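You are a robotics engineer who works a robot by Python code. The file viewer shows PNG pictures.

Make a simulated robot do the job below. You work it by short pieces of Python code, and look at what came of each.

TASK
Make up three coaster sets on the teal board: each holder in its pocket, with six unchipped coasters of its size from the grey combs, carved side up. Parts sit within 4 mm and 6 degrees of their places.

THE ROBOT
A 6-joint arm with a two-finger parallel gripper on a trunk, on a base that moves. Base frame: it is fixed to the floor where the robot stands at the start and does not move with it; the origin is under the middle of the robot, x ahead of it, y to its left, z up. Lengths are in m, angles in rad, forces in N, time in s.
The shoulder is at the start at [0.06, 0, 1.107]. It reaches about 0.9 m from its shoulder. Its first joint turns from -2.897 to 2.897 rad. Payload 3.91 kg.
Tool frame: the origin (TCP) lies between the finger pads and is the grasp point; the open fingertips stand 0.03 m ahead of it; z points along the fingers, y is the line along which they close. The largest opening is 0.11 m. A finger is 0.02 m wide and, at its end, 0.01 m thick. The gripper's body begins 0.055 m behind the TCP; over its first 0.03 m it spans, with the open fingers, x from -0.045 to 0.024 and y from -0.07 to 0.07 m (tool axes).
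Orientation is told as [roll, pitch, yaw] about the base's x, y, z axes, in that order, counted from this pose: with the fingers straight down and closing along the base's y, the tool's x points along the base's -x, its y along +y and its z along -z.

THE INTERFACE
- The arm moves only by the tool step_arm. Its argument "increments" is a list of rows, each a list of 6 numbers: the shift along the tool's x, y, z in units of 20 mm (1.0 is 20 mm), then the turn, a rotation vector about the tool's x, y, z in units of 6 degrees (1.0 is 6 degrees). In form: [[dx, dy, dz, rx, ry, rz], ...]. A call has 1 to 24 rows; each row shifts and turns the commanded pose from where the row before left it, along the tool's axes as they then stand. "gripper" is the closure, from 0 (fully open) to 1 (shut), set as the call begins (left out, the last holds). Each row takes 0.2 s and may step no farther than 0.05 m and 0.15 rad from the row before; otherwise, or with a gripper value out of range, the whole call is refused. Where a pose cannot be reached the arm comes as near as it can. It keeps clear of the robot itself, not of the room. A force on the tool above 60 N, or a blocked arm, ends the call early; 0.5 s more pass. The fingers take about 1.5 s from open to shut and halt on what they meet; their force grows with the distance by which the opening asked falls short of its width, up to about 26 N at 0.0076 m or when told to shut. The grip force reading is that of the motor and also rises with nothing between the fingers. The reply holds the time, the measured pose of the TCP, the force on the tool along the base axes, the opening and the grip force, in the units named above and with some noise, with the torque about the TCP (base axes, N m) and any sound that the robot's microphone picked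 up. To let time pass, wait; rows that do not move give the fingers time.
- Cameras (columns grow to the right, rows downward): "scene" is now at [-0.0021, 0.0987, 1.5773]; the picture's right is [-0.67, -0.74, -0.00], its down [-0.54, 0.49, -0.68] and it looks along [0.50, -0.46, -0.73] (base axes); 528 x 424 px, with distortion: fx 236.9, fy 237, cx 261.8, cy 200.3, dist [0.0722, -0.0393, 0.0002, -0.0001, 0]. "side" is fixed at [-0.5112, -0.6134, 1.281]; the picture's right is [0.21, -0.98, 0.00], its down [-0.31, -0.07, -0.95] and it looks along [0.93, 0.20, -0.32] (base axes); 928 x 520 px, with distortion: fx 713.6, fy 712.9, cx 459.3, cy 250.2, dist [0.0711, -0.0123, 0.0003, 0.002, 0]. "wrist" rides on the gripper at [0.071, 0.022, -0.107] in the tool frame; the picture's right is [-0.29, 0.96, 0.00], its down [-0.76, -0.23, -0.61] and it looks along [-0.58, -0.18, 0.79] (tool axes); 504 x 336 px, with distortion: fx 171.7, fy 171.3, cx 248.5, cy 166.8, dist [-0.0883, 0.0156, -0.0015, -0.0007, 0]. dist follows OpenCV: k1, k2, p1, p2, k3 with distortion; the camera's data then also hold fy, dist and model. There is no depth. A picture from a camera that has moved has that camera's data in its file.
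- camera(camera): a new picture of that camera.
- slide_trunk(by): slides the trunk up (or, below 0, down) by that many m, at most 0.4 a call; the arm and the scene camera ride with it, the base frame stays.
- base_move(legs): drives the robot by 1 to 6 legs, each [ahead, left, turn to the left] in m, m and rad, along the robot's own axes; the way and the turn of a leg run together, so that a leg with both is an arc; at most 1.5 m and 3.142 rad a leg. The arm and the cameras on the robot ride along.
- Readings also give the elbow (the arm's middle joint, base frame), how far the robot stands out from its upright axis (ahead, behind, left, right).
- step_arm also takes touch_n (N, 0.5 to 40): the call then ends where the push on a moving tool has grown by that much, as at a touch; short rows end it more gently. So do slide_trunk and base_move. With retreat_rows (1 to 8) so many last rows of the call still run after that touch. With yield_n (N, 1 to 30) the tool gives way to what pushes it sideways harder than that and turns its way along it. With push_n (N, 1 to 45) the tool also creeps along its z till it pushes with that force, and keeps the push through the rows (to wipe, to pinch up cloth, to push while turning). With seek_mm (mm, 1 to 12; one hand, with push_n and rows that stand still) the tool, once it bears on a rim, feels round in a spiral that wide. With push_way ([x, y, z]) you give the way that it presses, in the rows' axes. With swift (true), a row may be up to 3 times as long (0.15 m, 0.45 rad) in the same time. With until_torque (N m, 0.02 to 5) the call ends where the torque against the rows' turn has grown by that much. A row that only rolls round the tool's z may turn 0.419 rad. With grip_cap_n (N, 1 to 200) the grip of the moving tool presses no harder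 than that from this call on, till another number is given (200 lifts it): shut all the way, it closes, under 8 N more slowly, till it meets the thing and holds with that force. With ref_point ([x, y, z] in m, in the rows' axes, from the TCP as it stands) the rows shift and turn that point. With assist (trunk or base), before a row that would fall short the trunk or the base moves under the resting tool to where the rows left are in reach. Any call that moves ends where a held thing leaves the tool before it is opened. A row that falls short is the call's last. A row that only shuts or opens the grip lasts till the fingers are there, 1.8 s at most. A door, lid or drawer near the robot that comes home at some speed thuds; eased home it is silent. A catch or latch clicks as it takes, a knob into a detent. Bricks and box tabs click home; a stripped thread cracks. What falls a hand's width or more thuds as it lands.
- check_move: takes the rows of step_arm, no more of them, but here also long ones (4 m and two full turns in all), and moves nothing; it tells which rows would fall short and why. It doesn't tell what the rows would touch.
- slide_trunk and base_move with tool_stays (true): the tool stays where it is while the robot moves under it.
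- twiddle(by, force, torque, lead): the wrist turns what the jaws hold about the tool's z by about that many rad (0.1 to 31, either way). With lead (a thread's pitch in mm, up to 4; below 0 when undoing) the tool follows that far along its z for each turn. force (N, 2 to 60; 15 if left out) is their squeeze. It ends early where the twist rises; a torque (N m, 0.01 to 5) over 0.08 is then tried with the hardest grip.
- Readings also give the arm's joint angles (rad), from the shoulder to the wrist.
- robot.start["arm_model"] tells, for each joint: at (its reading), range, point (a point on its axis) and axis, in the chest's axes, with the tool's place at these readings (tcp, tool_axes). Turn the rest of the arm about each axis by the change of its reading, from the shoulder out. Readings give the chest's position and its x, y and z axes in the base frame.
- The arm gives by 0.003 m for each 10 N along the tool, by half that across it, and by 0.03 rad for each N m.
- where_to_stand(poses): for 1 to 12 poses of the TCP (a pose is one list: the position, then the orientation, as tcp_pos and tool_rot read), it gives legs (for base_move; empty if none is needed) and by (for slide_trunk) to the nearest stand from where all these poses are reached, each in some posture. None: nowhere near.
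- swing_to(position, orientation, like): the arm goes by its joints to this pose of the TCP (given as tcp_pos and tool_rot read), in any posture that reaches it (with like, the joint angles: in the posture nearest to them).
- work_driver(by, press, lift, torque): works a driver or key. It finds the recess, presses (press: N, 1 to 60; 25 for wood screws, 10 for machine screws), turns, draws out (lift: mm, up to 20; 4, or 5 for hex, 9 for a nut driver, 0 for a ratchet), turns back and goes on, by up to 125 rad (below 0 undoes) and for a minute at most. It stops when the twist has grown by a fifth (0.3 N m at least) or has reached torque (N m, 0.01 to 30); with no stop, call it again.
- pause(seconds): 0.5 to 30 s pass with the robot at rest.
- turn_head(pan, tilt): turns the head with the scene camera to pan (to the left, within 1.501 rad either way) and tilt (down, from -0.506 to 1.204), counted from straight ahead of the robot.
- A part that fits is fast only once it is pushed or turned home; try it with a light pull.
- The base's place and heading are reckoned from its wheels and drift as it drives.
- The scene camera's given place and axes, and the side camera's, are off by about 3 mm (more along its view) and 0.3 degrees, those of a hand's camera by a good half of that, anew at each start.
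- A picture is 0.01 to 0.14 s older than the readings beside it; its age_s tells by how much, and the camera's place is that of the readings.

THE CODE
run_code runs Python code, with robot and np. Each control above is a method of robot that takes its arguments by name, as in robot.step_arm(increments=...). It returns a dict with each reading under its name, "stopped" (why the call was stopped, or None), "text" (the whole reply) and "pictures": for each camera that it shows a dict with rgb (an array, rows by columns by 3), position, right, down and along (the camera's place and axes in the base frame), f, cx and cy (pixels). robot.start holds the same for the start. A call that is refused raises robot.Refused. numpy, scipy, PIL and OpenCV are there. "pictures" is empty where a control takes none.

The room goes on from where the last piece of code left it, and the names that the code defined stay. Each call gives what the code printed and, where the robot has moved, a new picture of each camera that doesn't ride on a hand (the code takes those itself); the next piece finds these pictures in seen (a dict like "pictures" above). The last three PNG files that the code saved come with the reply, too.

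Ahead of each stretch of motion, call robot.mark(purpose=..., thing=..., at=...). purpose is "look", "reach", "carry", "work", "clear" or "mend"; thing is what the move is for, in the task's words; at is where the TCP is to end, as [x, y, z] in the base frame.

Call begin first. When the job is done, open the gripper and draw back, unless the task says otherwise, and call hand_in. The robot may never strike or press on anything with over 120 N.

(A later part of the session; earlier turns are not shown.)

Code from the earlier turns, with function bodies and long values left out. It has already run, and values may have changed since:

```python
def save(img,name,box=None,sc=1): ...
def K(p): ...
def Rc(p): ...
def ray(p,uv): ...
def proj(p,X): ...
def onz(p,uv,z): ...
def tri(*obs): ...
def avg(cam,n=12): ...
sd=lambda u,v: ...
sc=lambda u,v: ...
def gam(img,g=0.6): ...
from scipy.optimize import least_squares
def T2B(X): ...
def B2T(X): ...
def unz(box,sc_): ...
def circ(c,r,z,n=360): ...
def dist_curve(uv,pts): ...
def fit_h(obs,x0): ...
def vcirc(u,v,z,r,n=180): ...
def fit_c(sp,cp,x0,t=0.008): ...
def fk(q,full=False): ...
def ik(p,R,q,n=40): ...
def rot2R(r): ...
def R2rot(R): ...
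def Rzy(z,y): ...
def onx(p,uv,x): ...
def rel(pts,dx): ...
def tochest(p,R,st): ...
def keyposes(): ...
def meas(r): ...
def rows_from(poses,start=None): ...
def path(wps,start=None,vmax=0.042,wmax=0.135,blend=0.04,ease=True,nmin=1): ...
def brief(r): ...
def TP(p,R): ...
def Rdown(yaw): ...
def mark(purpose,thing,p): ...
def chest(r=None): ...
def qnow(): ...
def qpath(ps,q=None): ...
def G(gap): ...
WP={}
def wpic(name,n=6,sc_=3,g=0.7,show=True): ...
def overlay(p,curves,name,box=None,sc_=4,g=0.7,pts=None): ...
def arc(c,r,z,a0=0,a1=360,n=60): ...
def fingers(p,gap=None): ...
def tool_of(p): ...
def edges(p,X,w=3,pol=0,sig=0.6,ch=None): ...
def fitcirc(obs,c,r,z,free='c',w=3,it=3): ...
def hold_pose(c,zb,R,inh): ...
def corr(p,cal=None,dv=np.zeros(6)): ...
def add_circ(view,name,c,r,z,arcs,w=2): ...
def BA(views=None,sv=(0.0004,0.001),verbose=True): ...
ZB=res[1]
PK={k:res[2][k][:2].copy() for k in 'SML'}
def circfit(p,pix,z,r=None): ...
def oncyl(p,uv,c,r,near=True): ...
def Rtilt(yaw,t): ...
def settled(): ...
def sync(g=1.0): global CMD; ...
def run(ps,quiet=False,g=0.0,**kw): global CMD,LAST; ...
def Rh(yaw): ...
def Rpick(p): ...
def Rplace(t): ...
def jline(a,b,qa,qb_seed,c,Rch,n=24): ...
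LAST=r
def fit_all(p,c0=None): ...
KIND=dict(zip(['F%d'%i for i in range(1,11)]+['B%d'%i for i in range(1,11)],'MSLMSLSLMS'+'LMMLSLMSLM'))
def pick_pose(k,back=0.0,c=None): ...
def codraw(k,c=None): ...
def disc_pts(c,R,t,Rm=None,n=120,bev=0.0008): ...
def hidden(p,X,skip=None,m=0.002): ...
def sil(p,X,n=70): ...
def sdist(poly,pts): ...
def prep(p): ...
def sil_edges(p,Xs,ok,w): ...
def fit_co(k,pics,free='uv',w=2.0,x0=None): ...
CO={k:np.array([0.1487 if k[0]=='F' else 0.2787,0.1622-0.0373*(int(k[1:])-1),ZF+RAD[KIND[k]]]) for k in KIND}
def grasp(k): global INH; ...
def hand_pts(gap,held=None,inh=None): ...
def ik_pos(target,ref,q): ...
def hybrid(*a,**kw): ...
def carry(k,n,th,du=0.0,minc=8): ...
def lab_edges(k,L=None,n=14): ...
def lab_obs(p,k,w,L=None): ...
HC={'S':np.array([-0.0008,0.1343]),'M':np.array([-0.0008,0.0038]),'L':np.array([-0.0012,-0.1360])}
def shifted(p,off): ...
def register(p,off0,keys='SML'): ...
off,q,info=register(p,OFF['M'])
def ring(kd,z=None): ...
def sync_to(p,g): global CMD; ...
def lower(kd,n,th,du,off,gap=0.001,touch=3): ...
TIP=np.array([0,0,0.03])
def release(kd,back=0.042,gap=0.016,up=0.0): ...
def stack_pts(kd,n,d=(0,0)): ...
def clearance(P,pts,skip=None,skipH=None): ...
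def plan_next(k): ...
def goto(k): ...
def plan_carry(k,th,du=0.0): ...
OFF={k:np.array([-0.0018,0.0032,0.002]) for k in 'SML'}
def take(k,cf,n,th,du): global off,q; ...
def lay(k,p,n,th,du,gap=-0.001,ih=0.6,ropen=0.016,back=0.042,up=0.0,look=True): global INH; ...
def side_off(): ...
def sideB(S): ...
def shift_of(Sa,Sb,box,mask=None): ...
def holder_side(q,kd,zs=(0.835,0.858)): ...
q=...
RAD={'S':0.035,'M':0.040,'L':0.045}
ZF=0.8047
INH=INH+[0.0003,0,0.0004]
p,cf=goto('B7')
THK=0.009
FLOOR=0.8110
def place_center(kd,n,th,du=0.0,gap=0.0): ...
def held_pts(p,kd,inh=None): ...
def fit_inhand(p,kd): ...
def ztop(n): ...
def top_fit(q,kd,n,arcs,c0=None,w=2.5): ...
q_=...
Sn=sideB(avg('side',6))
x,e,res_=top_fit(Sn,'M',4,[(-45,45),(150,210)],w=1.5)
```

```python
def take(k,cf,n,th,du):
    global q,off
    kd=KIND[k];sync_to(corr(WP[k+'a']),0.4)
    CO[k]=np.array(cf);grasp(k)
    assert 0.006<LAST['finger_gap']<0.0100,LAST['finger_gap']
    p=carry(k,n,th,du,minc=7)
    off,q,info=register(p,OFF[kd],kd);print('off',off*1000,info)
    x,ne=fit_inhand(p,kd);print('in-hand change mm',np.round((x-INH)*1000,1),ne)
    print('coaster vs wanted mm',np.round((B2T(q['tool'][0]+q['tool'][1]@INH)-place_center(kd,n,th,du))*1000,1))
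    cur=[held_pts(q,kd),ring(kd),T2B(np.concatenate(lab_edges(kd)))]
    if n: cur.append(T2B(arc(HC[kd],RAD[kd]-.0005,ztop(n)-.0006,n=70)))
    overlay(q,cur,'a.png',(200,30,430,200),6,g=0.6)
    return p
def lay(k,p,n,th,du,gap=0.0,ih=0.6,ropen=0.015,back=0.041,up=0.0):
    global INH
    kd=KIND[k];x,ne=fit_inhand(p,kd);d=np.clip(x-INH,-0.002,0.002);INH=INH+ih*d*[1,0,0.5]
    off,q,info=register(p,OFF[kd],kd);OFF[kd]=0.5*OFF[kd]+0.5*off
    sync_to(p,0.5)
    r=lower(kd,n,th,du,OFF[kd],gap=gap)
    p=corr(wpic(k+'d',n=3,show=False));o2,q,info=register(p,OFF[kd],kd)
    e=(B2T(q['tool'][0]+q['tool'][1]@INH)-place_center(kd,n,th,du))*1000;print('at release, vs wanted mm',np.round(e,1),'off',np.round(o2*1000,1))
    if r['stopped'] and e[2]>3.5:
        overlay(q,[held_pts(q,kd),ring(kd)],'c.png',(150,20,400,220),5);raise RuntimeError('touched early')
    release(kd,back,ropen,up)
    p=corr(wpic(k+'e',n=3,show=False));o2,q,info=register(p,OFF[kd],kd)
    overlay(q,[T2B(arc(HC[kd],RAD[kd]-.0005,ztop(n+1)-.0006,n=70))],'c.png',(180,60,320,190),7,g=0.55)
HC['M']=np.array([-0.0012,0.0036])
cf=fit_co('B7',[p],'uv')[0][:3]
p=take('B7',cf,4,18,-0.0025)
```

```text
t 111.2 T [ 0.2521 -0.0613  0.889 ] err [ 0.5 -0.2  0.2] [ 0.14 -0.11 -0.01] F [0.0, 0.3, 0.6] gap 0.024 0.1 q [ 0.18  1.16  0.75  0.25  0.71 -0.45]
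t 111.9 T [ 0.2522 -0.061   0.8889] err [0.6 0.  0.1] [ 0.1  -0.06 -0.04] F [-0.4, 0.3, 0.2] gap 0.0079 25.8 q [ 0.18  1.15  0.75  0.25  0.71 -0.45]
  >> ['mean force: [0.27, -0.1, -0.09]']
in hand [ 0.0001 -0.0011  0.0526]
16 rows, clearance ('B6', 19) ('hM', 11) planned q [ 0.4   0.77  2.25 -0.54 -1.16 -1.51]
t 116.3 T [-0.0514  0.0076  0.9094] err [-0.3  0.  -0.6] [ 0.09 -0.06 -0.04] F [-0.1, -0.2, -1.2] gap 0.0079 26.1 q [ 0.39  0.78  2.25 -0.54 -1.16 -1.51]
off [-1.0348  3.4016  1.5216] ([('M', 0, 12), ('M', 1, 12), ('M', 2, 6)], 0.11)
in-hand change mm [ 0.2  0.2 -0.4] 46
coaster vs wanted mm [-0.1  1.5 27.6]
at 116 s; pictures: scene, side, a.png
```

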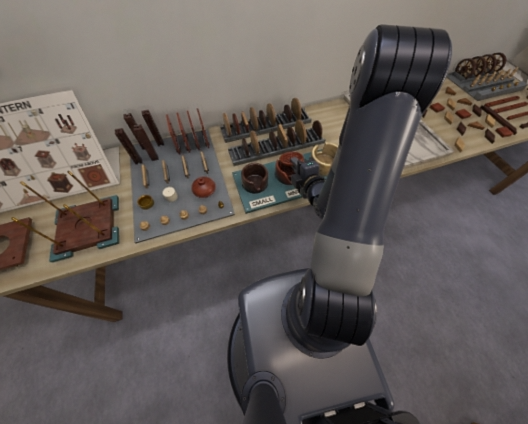

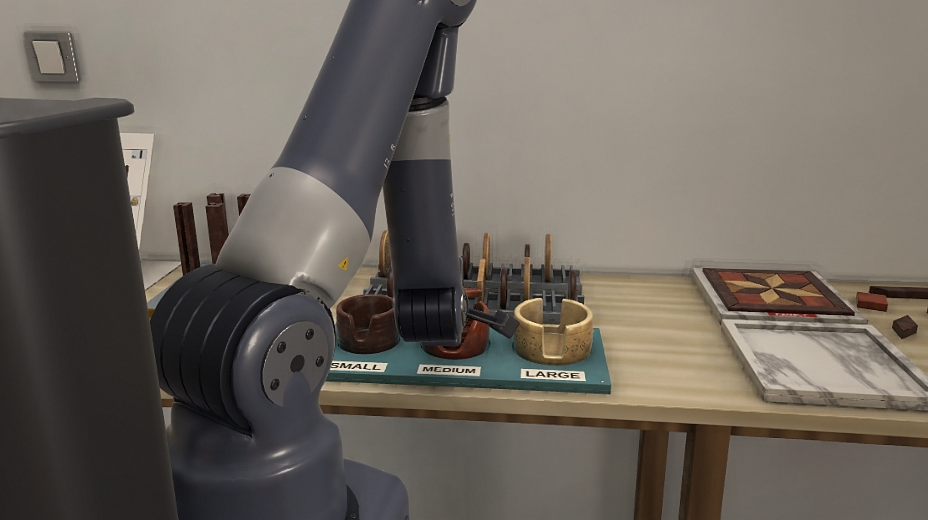

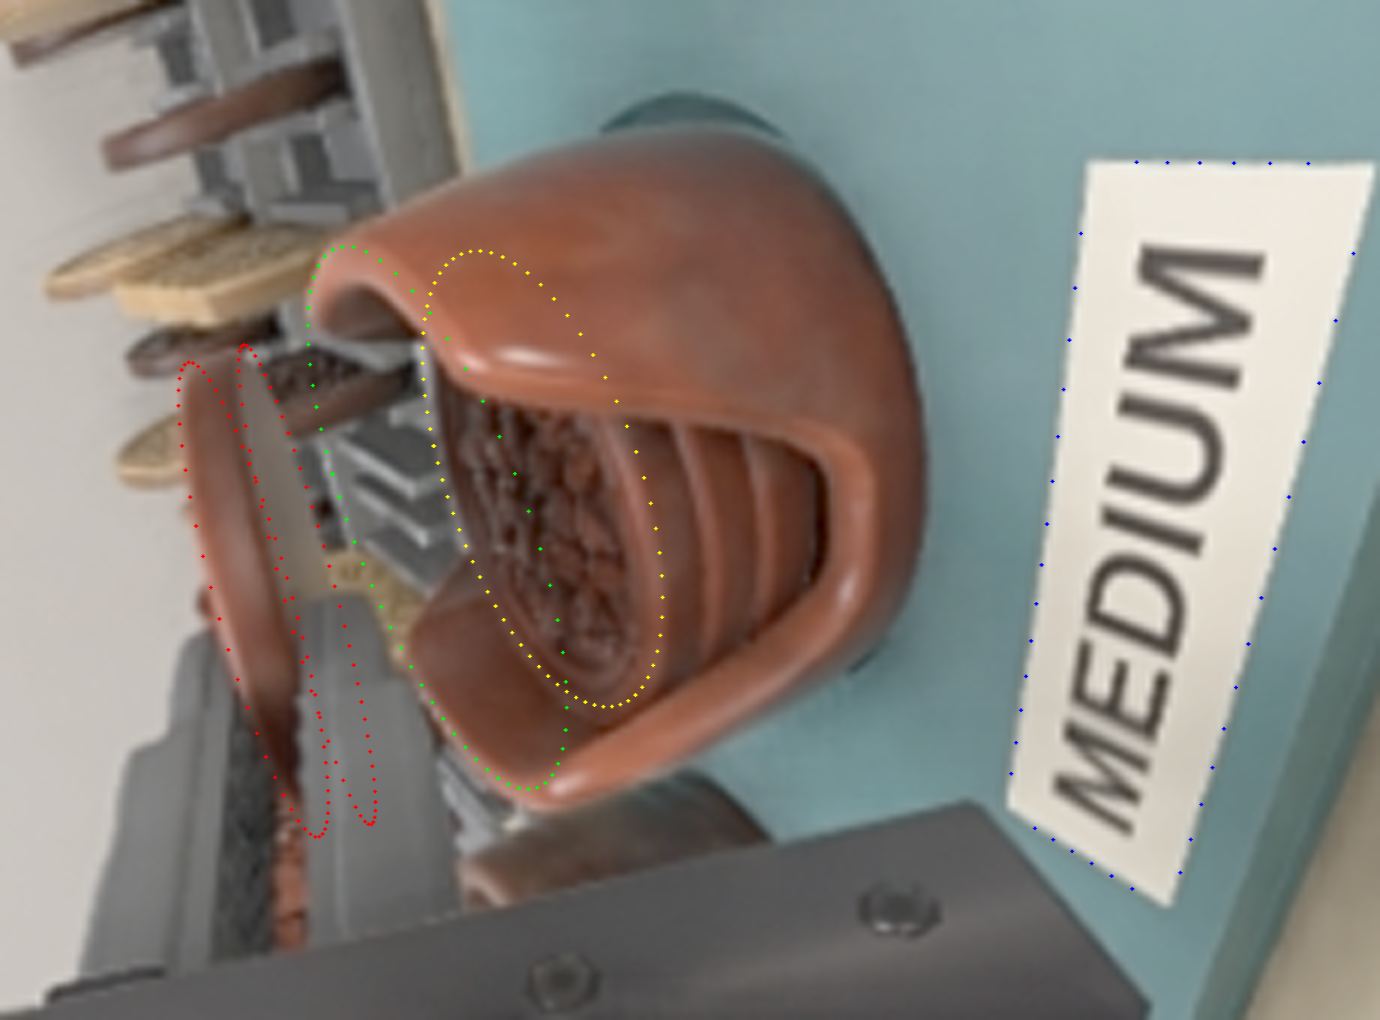

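```python
HC['M']=np.array([-0.0012,0.0040])
lay('B7',p,4,18,-0.0025)
p,cf=goto('B2')
```

```text
t 118.0 T [-0.0508  0.0083  0.8837] err [0.4 0.4 2. ] [ 0.17 -0.11 -0.02] F [0.0, 0.3, -0.4] gap 0.0079 25.9 q [ 0.39  0.89  2.23 -0.52 -1.24 -1.56]
at release, vs wanted mm [-0.   0.  -0.4] off [-0.8  4.5  1.6]
t 118.7 T [-0.0509  0.0078  0.8838] err [ 0.3 -0.1  2.1] [ 0.17 -0.08 -0.01] F [0.1, 0.5, 0.8] gap 0.015 0.2 q [ 0.4   0.89  2.22 -0.52 -1.24 -1.56]
  >> ['mean force: [0.1, -0.34, -0.02]']
t 119.7 T [-0.091   0.0077  0.8826] err [ 1.1 -0.2  0.9] [ 0.13 -0.18 -0.01] F [-0.3, -0.4, -0.3] gap 0.015 0.1 q [ 0.49  0.91  2.32 -0.6  -1.33 -1.62]
15 rows, clearance ('hM', 22) ('B1', 17) planned q [-0.12  0.97  1.02  0.01  0.59 -0.01]
t 123.8 T [0.2321 0.1249 0.9209] err [ 1.1 -0.  -0.1] [0.15 0.21 0.08] F [0.7, -0.1, -0.3] gap 0.024 0.0 q [-0.12  0.97  1.01  0.01  0.6  -0.01]
B2 fit (array([0.2809, 0.1241, 0.8447, 0.04  , 0.009 ]), 0.15, 30) shift mm [ 2.2 -0.8  0. ]
at 124 s; pictures: scene, side, c.png, a.png, b.png
```

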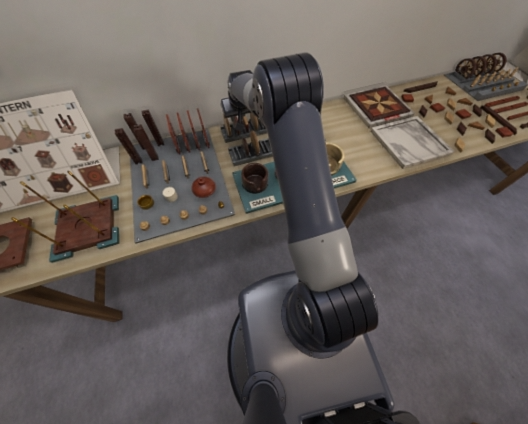

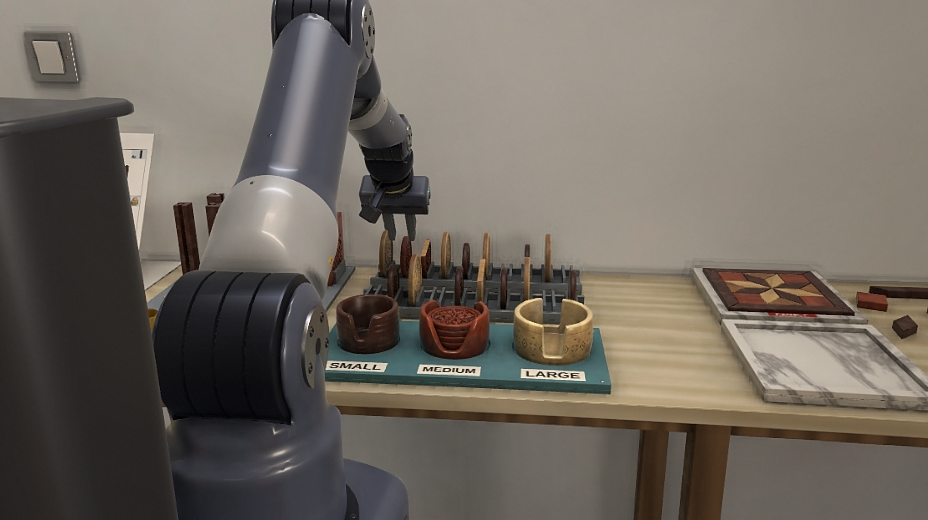

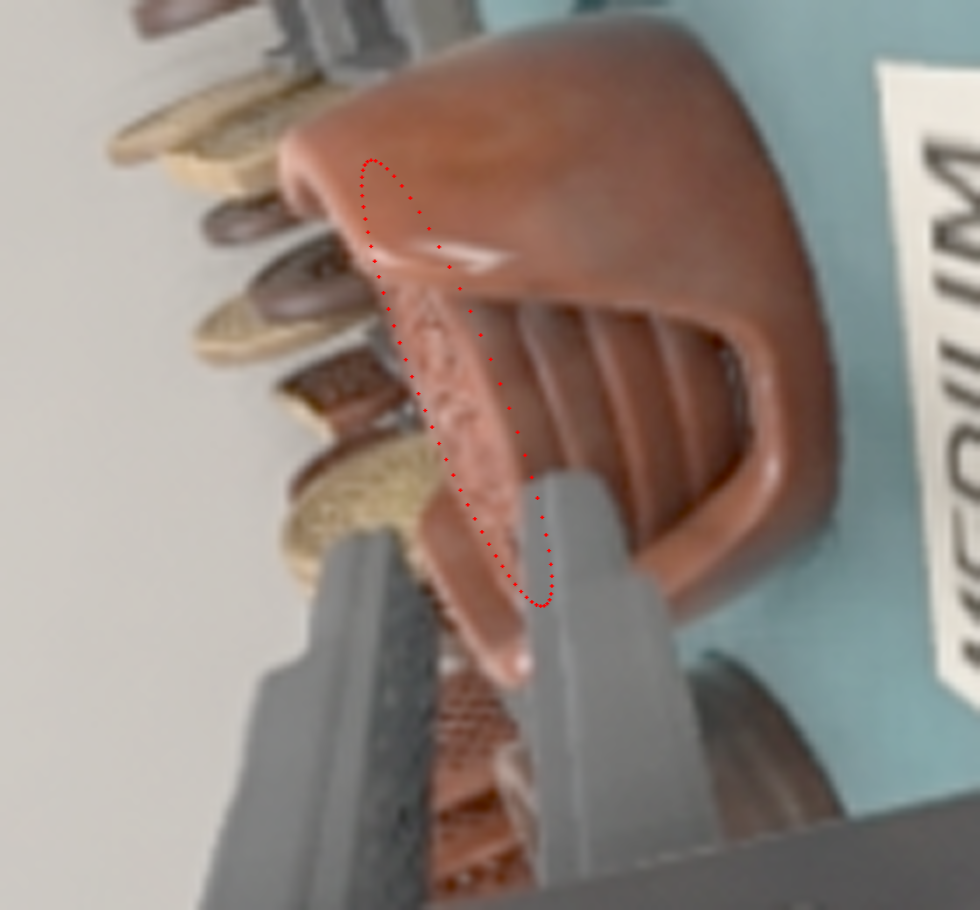

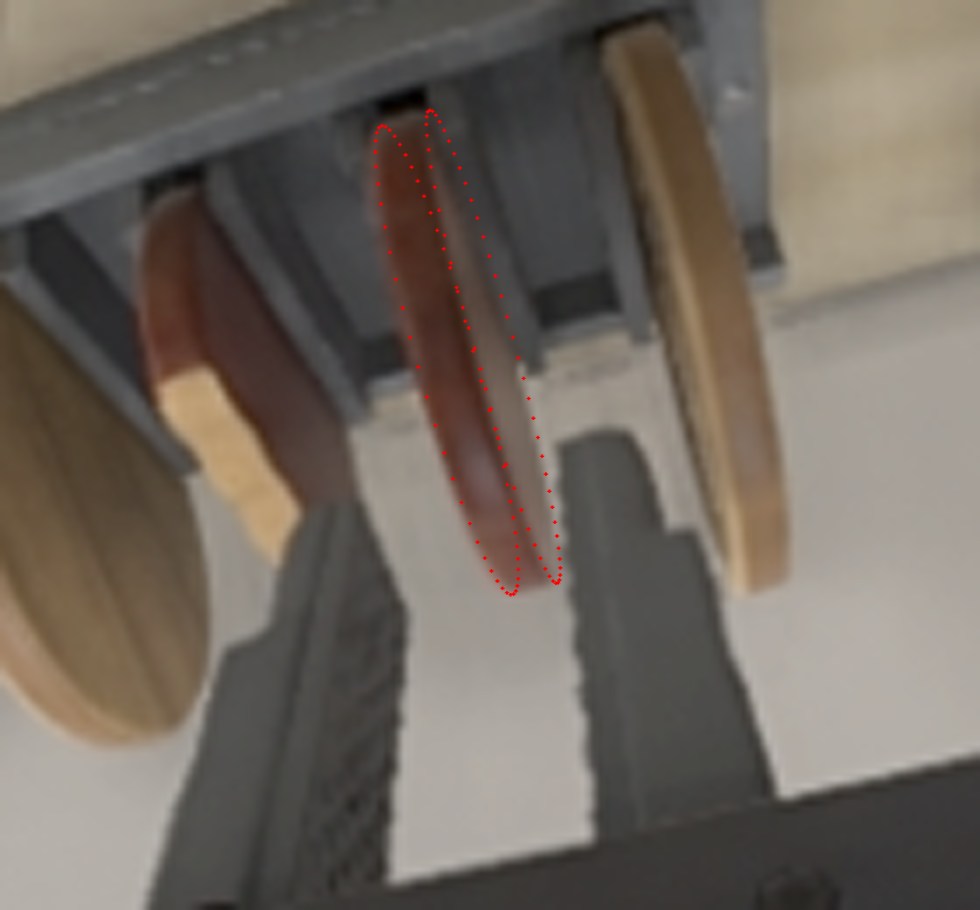

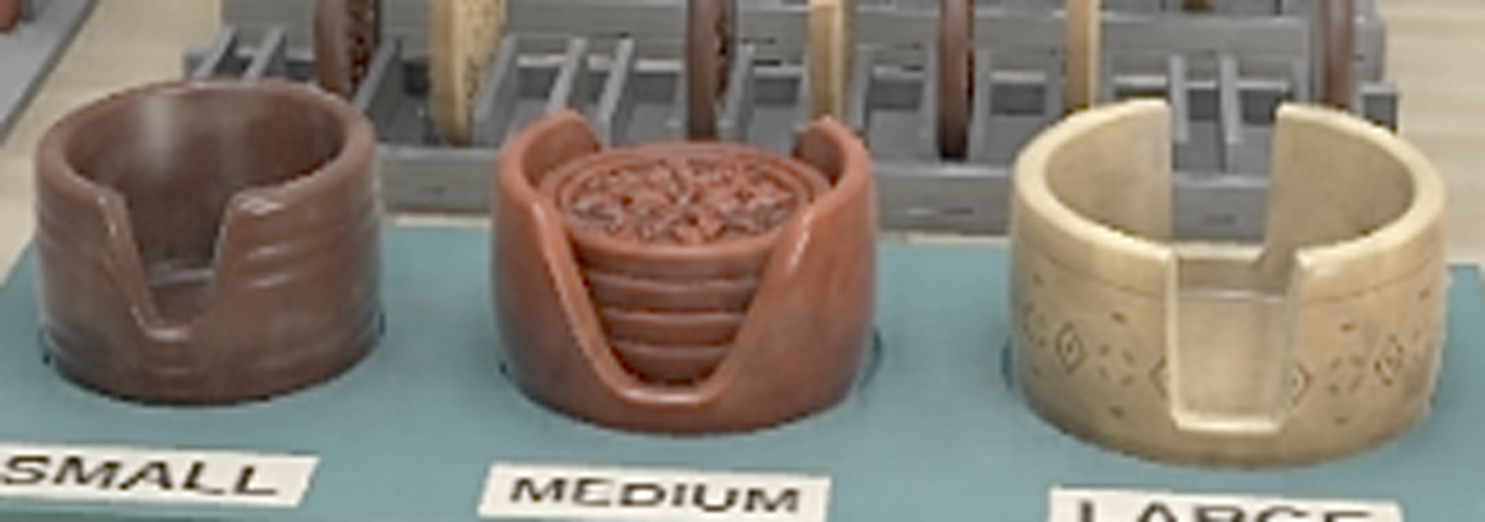

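```python
p=take('B2',cf,5,18,-0.0025)
print('top',np.round((top_fit(q,'M',5,[(-10,85),(150,215)])[0]-PK['M'])*1000,1))
```

```text
t 125.0 T [0.2541 0.1226 0.8895] err [ 0.8 -1.5  0.7] [0.12 0.18 0.09] F [0.4, 0.3, -0.3] gap 0.024 0.1 q [-0.11  1.08  0.91  0.01  0.59 -0.02]
t 125.7 T [0.2528 0.124  0.8898] err [-0.6 -0.2  1. ] [ 0.04  0.08 -0.45] F [-0.3, -1.3, -0.1] gap 0.0079 26.3 q [-0.12  1.08  0.91  0.    0.6   0.  ]
  >> ['mean force: [-0.13, 0.29, -0.18]']
in hand [-0.0011 -0.0007  0.0533]
16 rows, clearance ('B1', 20) ('hM', 10) planned q [ 0.41  0.77  2.25 -0.55 -1.16 -1.51]
t 129.8 T [-0.0526  0.0061  0.9101] err [-0.6 -0.4  0.2] [ 0.06 -0.09 -0.15] F [0.0, 0.3, 0.6] gap 0.0079 26.4 q [ 0.4   0.78  2.25 -0.55 -1.16 -1.51]
off [-0.4927  4.6688  2.169 ] ([('M', 0, 11), ('M', 1, 12), ('M', 2, 6)], 0.1)
in-hand change mm [ 0.5  0.  -1.6] 46
coaster vs wanted mm [-0.8 -0.5 18.1]
top [0.5 3.9]
at 130 s; pictures: scene, side, a.png
```

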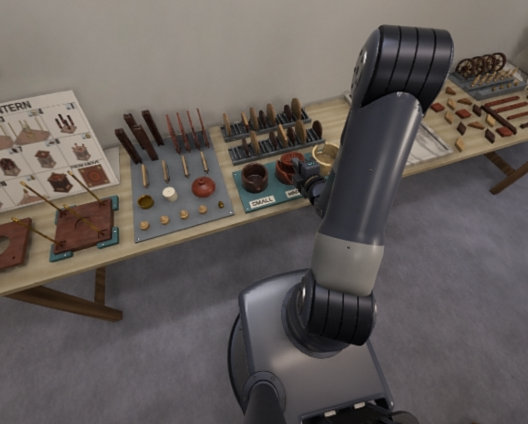

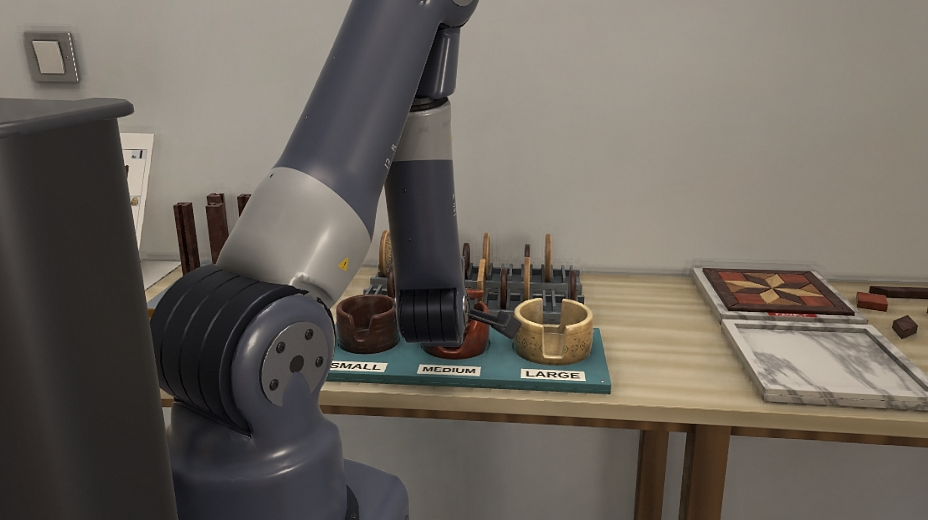

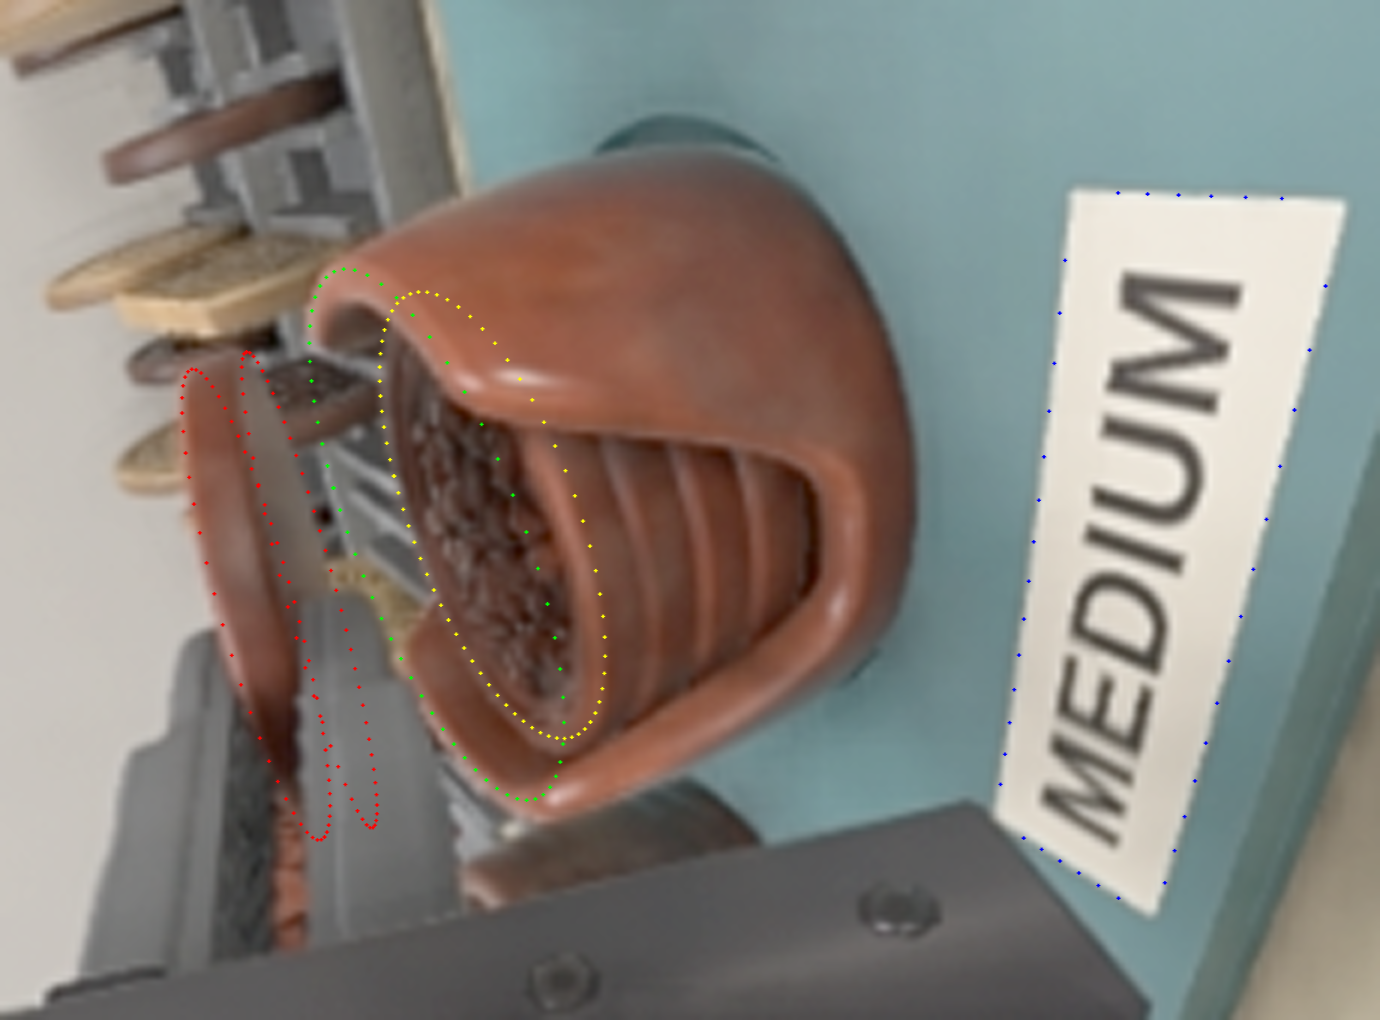

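```python
lay('B2',p,5,18,-0.0025)
p,cf=goto('F3')
Sn=sideB(avg('side',6))
print('side top',np.round((top_fit(Sn,'M',6,[(-60,60),(140,220)],w=1.5)[0]-PK['M'])*1000,1))
overlay(Sn,[T2B(arc(PK['M'],0.0395,ztop(6)-.0006,n=70)),T2B(arc(PK['M'],0.0325,ztop(6),n=70)),T2B(arc(PK['M'],0.052,ZB,n=70))]+[T2B(arc(PK['M'],0.0395,ztop(n)-.0006,140,220,n=20)) for n in (2,3,4,5)],'b.png',(415,295,495,365),16,g=0.55)
```

```text
t 131.2 T [-0.0504  0.0077  0.891 ] err [0.8 0.3 0. ] [-0.04 -0.16 -0.09] F [0.5, 0.3, 0.3] gap 0.0079 26.5 q [ 0.4   0.86  2.23 -0.52 -1.21 -1.54]
at release, vs wanted mm [ 0.2  0.1 -0.6] off [-1.5  3.7  1.3]
t 131.7 T [-0.0499  0.0078  0.8914] err [1.4 0.5 0.5] [-0.04 -0.13 -0.09] F [-0.4, -0.2, -0.5] gap 0.0149 0.3 q [ 0.39  0.85  2.23 -0.52 -1.21 -1.54]
  >> ['mean force: [0.24, -0.05, -0.18]']
t 132.7 T [-0.0913  0.0068  0.8913] err [ 1.  -0.5  0.4] [-0.   -0.05 -0.2 ] F [-0.2, 0.2, 0.0] gap 0.0149 0.1 q [ 0.49  0.87  2.33 -0.6  -1.31 -1.61]
15 rows, clearance ('hM', 24) ('F3', 22) planned q [-0.04  0.71  1.41  0.06  0.6  -0.12]
t 136.3 T [0.1109 0.0859 0.9361] err [ 0.9 -1.7 -0.3] [ 0.09 -0.17 -0.24] F [0.4, -0.5, 0.1] gap 0.0241 0.0 q [-0.04  0.71  1.41  0.06  0.6  -0.12]
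F3 fit (array([0.1506, 0.0885, 0.8497, 0.045 , 0.009 ]), 0.28, 28) shift mm [1.9 0.9 0. ]
side top [-1.1 -0.3]
at 136 s; pictures: scene, side, c.png, a.png, b.png
```

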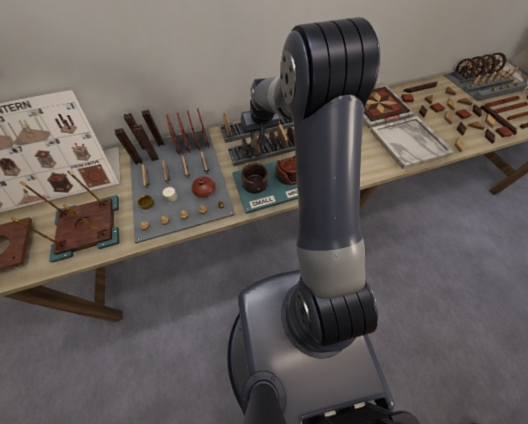

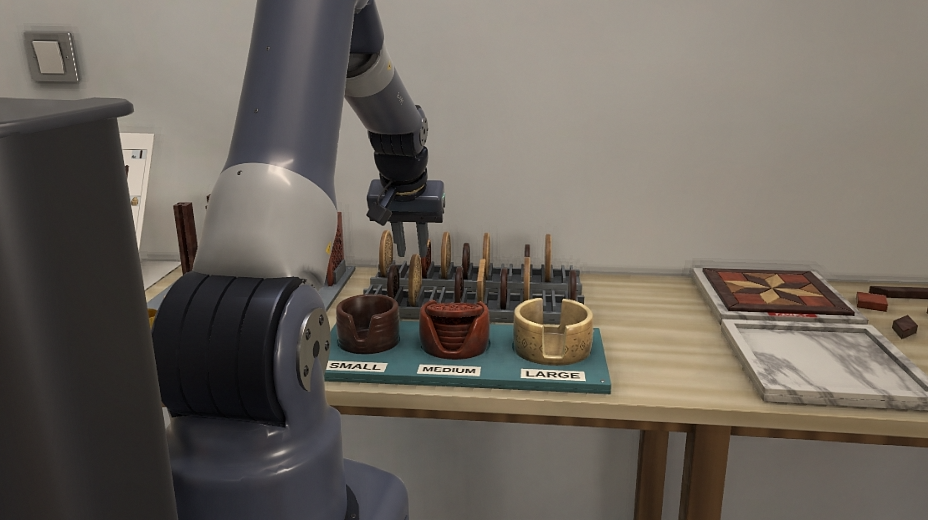

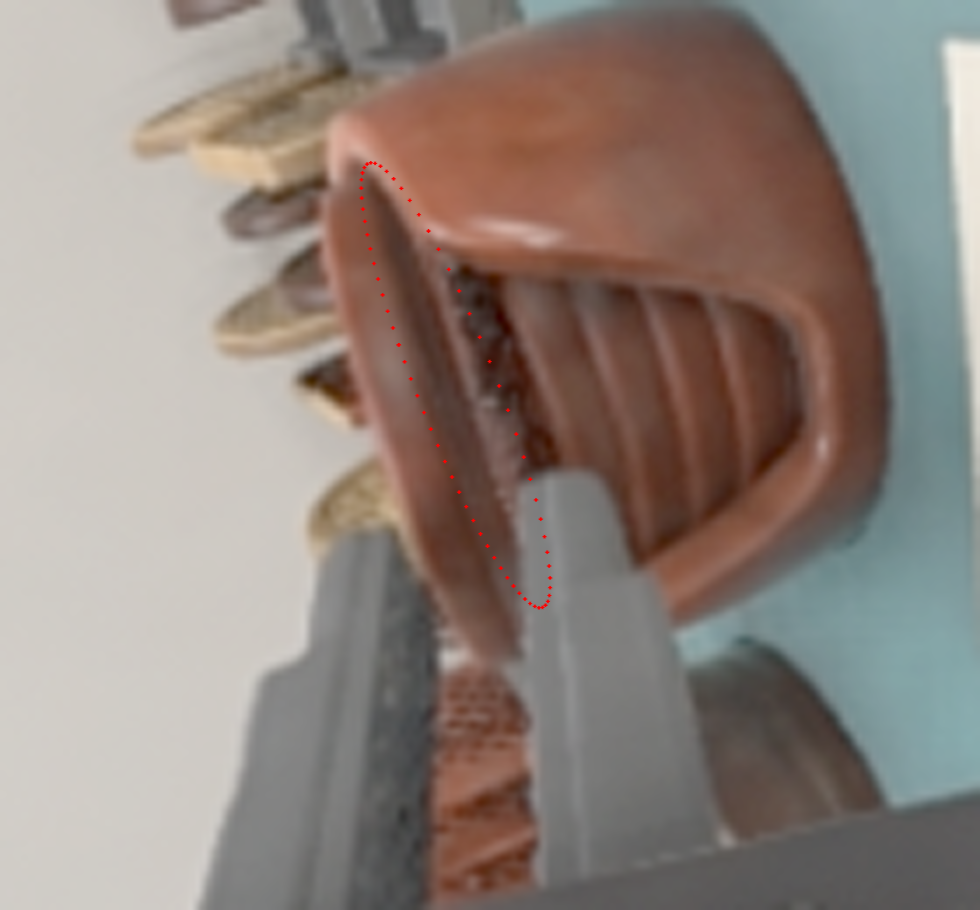

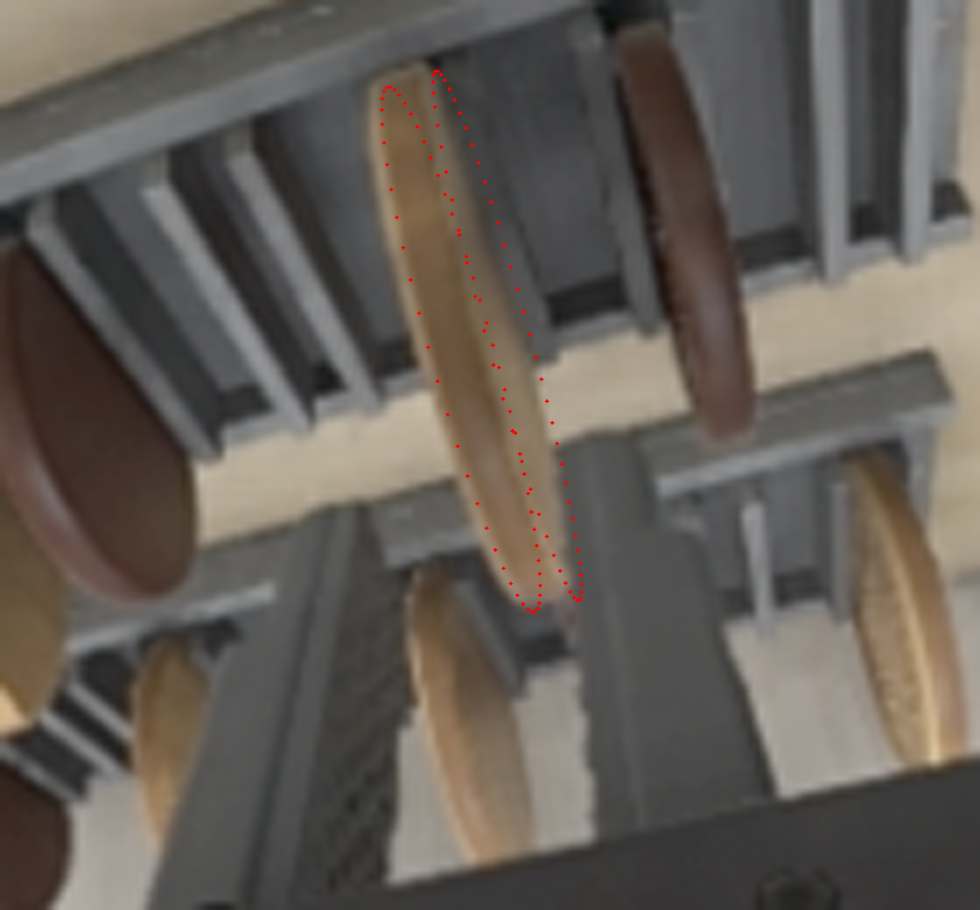

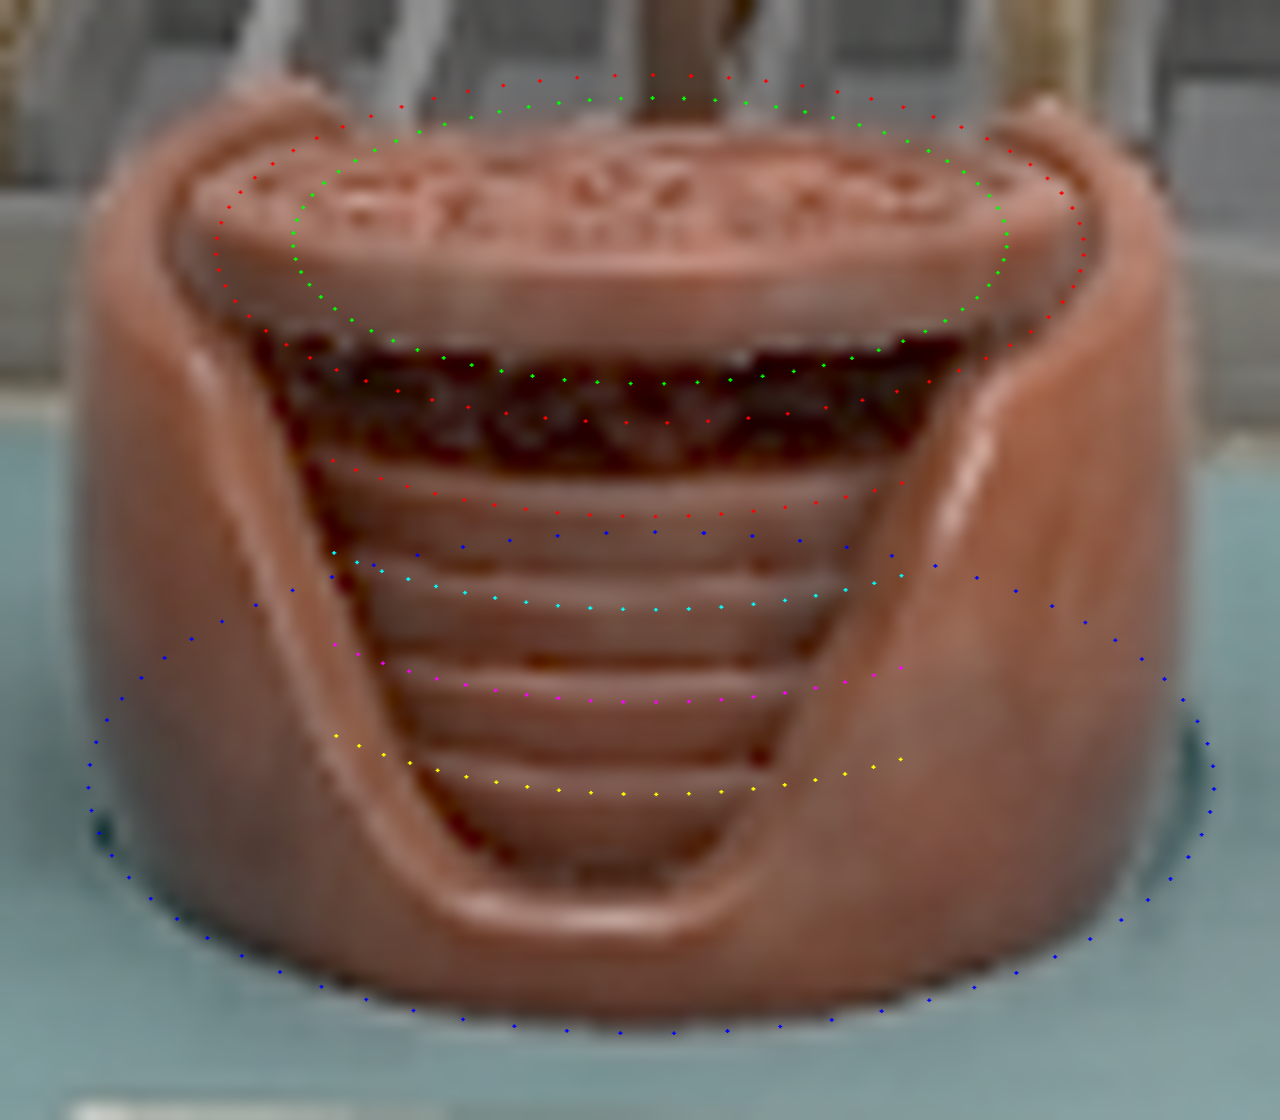

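```python
_cl=clearance
EXTRA=[((-0.056,-0.04,0.8),(0.03,0.05,0.887))]
def clearance(P,pts,skip=None,skipH=None):
    k,d=_cl(P,pts,skip,skipH);X=B2T(pts@P[1].T+P[0])
    for lo,hi in EXTRA:
        e=round(1000*float(np.linalg.norm(np.maximum(0,np.maximum(np.array(lo)-X,X-np.array(hi))),axis=1).min()))
        if e<d:k,d='extra',e
    return k,d
fz=unz((415,295),16)
pix=[fz(*a) for a in [(190,195),(1080,195),(635,262),(635,127),(330,240),(940,243),(330,150),(940,150)]]
def lean_pts(x,r=0.0395,top=0.004):
    t=x[2];e1=np.array([np.cos(t),0,-np.sin(t)]);n=np.array([np.sin(t),0,np.cos(t)]);c=np.array([x[0],x[1],ztop(5)+0.04*np.sin(t)+0.0045*np.cos(t)])
    a=np.linspace(0,2*np.pi,181);return T2B(c+top*n+r*(np.cos(a)[:,None]*e1+np.sin(a)[:,None]*[0,1,0]))
s=least_squares(lambda x:sdist(proj(Sn,lean_pts(x)),np.array(pix)),[-0.012,0.006,0.27],x_scale=[.001,.001,.01]);LEAN=s.x;print(LEAN,np.degrees(LEAN[2]),np.round(s.fun,1))
q_=register(corr(WP['B2e']),OFF['M'],'M')[1]
overlay(q_,[lean_pts(LEAN,0.04,0.0045)[::3],lean_pts(LEAN,0.04,-0.0045)[::3]],'c.png',(180,60,320,190),7,g=0.55)
OFF['L']=OFF['M'].copy()
p=take('F3',[0.149,0.0875,ZF+0.045],0,22,-0.0025)
print('L rim',fitcirc([(q,-10,10,0),(q,25,150,0),(q,215,330,0)],HC['L'],0.048,0.867,'',2))
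```

```text
[-0.0139  0.0041  0.2576] 14.75690072913152 [ 0.5  0.5  0.   0.2  0.2 -0.4 -0.6  0.3]
t 137.8 T [0.1263 0.0876 0.9018] err [0.4 0.1 0.1] [ 0.01  0.   -0.11] F [-0.9, -0.2, 0.2] gap 0.0241 0.1 q [-0.04  0.8   1.37  0.06  0.55 -0.12]
t 138.5 T [0.126  0.0873 0.9021] err [ 0.1 -0.2  0.3] [-0.02  0.05 -0.11] F [0.9, 0.1, 0.3] gap 0.0074 26.4 q [-0.04  0.8   1.37  0.06  0.56 -0.12]
  >> ['mean force: [0.43, 0.09, -0.08]']
in hand [-0.0001 -0.      0.0575]
16 rows, clearance ('hL', 24) ('hL', 10) planned q [ 0.76  0.75  1.97 -1.08 -0.95 -1.17]
t 142.2 T [-0.053  -0.1302  0.9213] err [-0.3  1.8  1.7] [ 0.48  0.   -0.19] F [-0.1, 0.1, -0.1] gap 0.0074 26.3 q [ 0.76  0.75  1.97 -1.08 -0.95 -1.17]
off [-0.3507  3.0716  1.2115] ([('L', 0, 14), ('L', 1, 14), ('L', 2, 6)], 0.09)
in-hand change mm [-1.  0.  1.] 47
coaster vs wanted mm [-1.1  1.2 65. ]
L rim (array([-0.0016, -0.1373,  0.048 ,  0.867 ]), 0.33, 69)
at 142 s; pictures: scene, side, c.png, a.png
```

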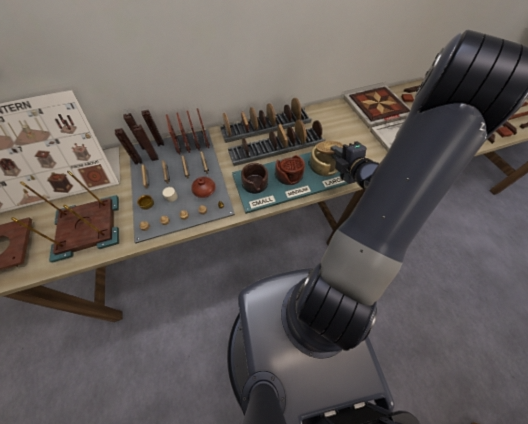

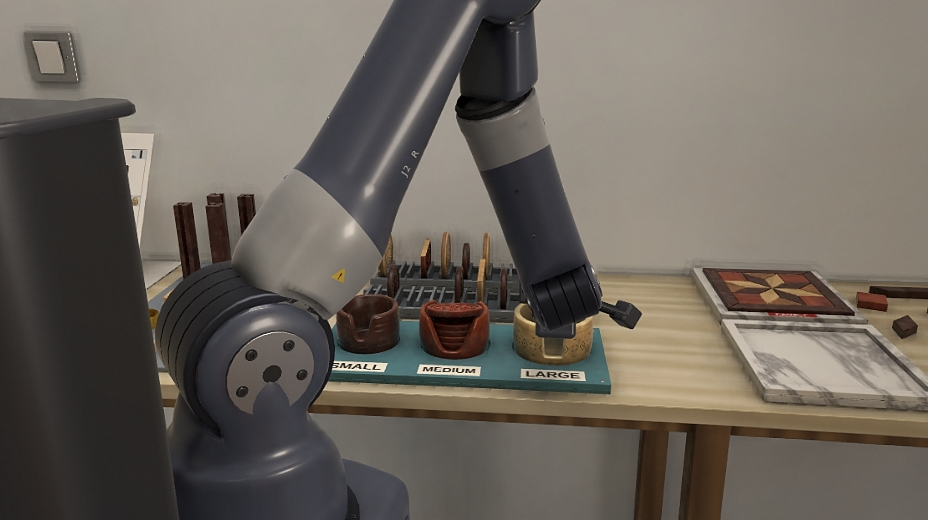

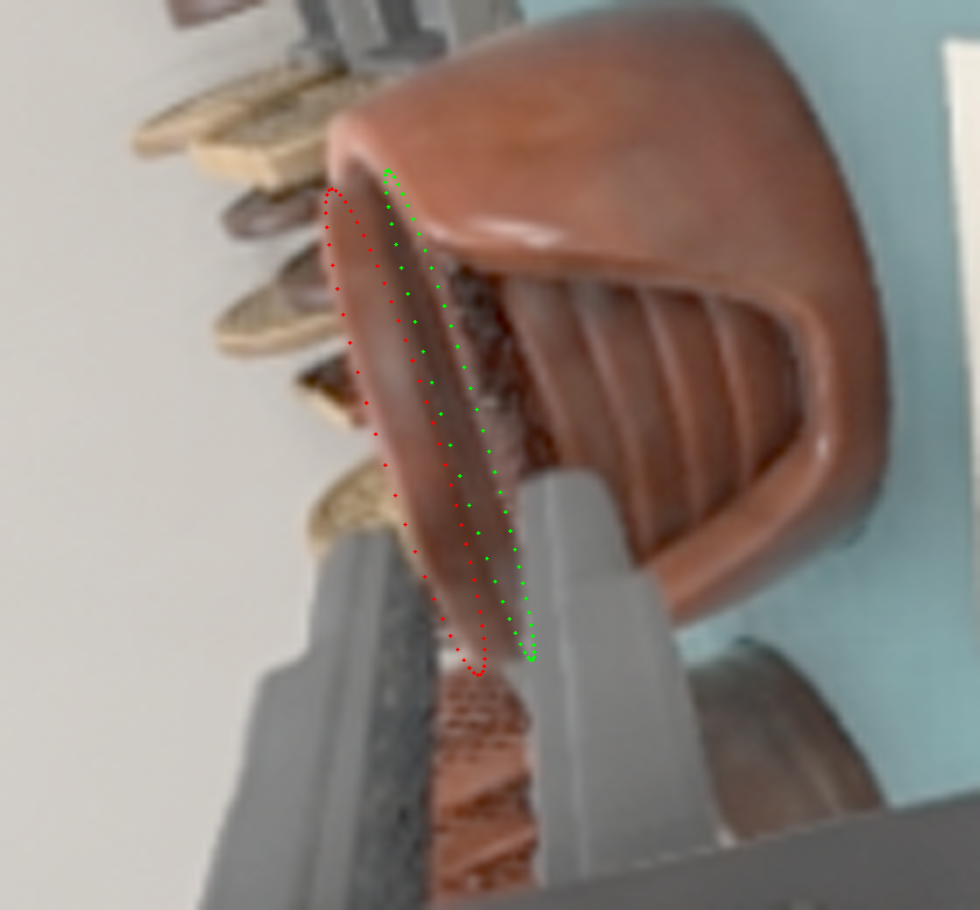

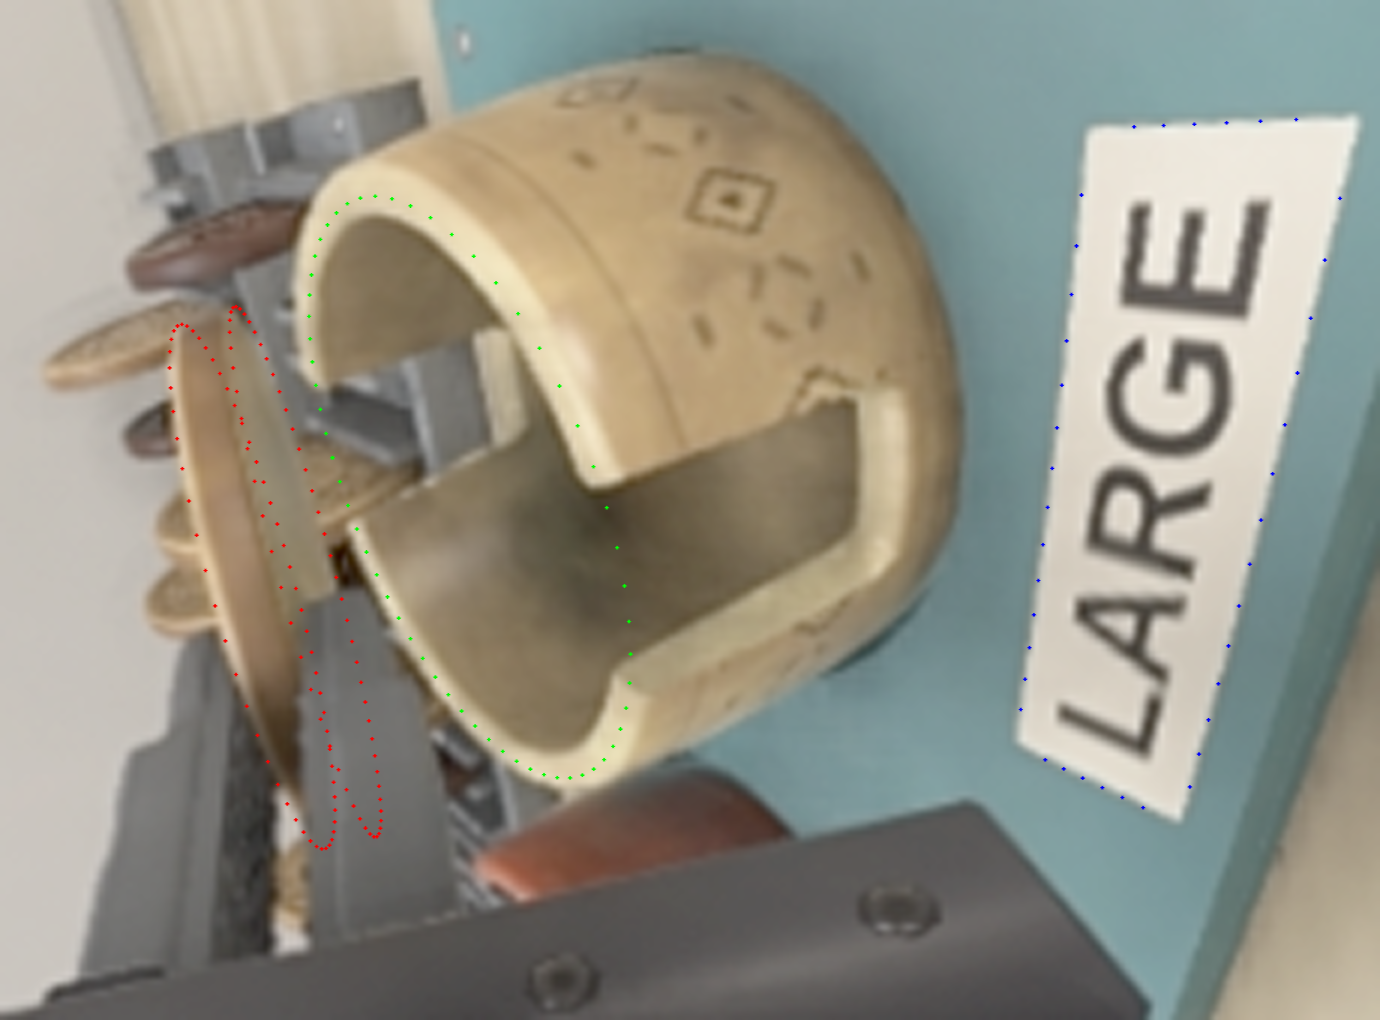

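```python
fw=unz((200,30),6);cL=np.array([-0.0016,-0.1372])
print('top',B2T(onz(q,[fw(585,487),fw(617,483),fw(617,662),fw(645,682)],0.8668)))
print('bottom inner',oncyl(q,fw(860,395),cL,0.048),oncyl(q,fw(855,540),cL,0.048))
print('bottom outer',oncyl(q,fw(900,392),cL,0.0555),oncyl(q,fw(893,565),cL,0.0555))
print('tip now',B2T(q['tool'][0]+q['tool'][1]@TIP),INH)
```

```text
top [[-0.0471 -0.1515  0.8668]
 [-0.0544 -0.1538  0.8668]
 [-0.0489 -0.1253  0.8668]
 [-0.0553 -0.1246  0.8668]]
bottom inner [  -0.0484   -0.1477    0.8214 -167.3778] [ -0.0481  -0.1252   0.8218 165.5172]
bottom outer [  -0.0557   -0.1494    0.8218 -167.2877] [ -0.0553  -0.1232   0.8216 165.3388]
tip now [-0.0254 -0.135   0.9073] [-0.0001  0.      0.0575]
at 142 s; pictures: none, as the robot has not moved
```

```python
HC['L']=np.array([-0.0015,-0.1369])
lay('F3',p,0,22,-0.0025,gap=0.0005,back=0.042)
save(gam(corr(WP['F3d'])['rgb'],0.6),'a.png',(180,40,340,200),6)
```

```text
t 146.0 T [-0.0528 -0.135   0.8558] err [ 0.4 -1.   0. ] [-0.12  0.13 -0.29] F [-0.4, 0.2, 0.6] gap 0.0074 25.9 q [ 0.76  0.95  1.93 -0.98 -1.03 -1.34]
at release, vs wanted mm [ 0.3 -0.1 -0.2] off [-2.7  3.3  2.8]
t 146.5 T [-0.0533 -0.135   0.8562] err [-0.1 -1.   0.4] [-0.09  0.17 -0.29] F [0.0, -1.2, -1.0] gap 0.0152 0.3 q [ 0.76  0.95  1.93 -0.99 -1.02 -1.34]
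  >> ['mean force: [0.1, -0.04, -0.14]']
t 147.7 T [-0.0947 -0.1339  0.857 ] err [0.5 0.1 1.2] [-0.09  0.21 -0.21] F [-0.6, -0.5, 0.7] gap 0.0151 0.1 q [ 0.87  0.94  2.01 -1.06 -1.08 -1.39]
at 148 s; pictures: scene, side, c.png, a.png
```

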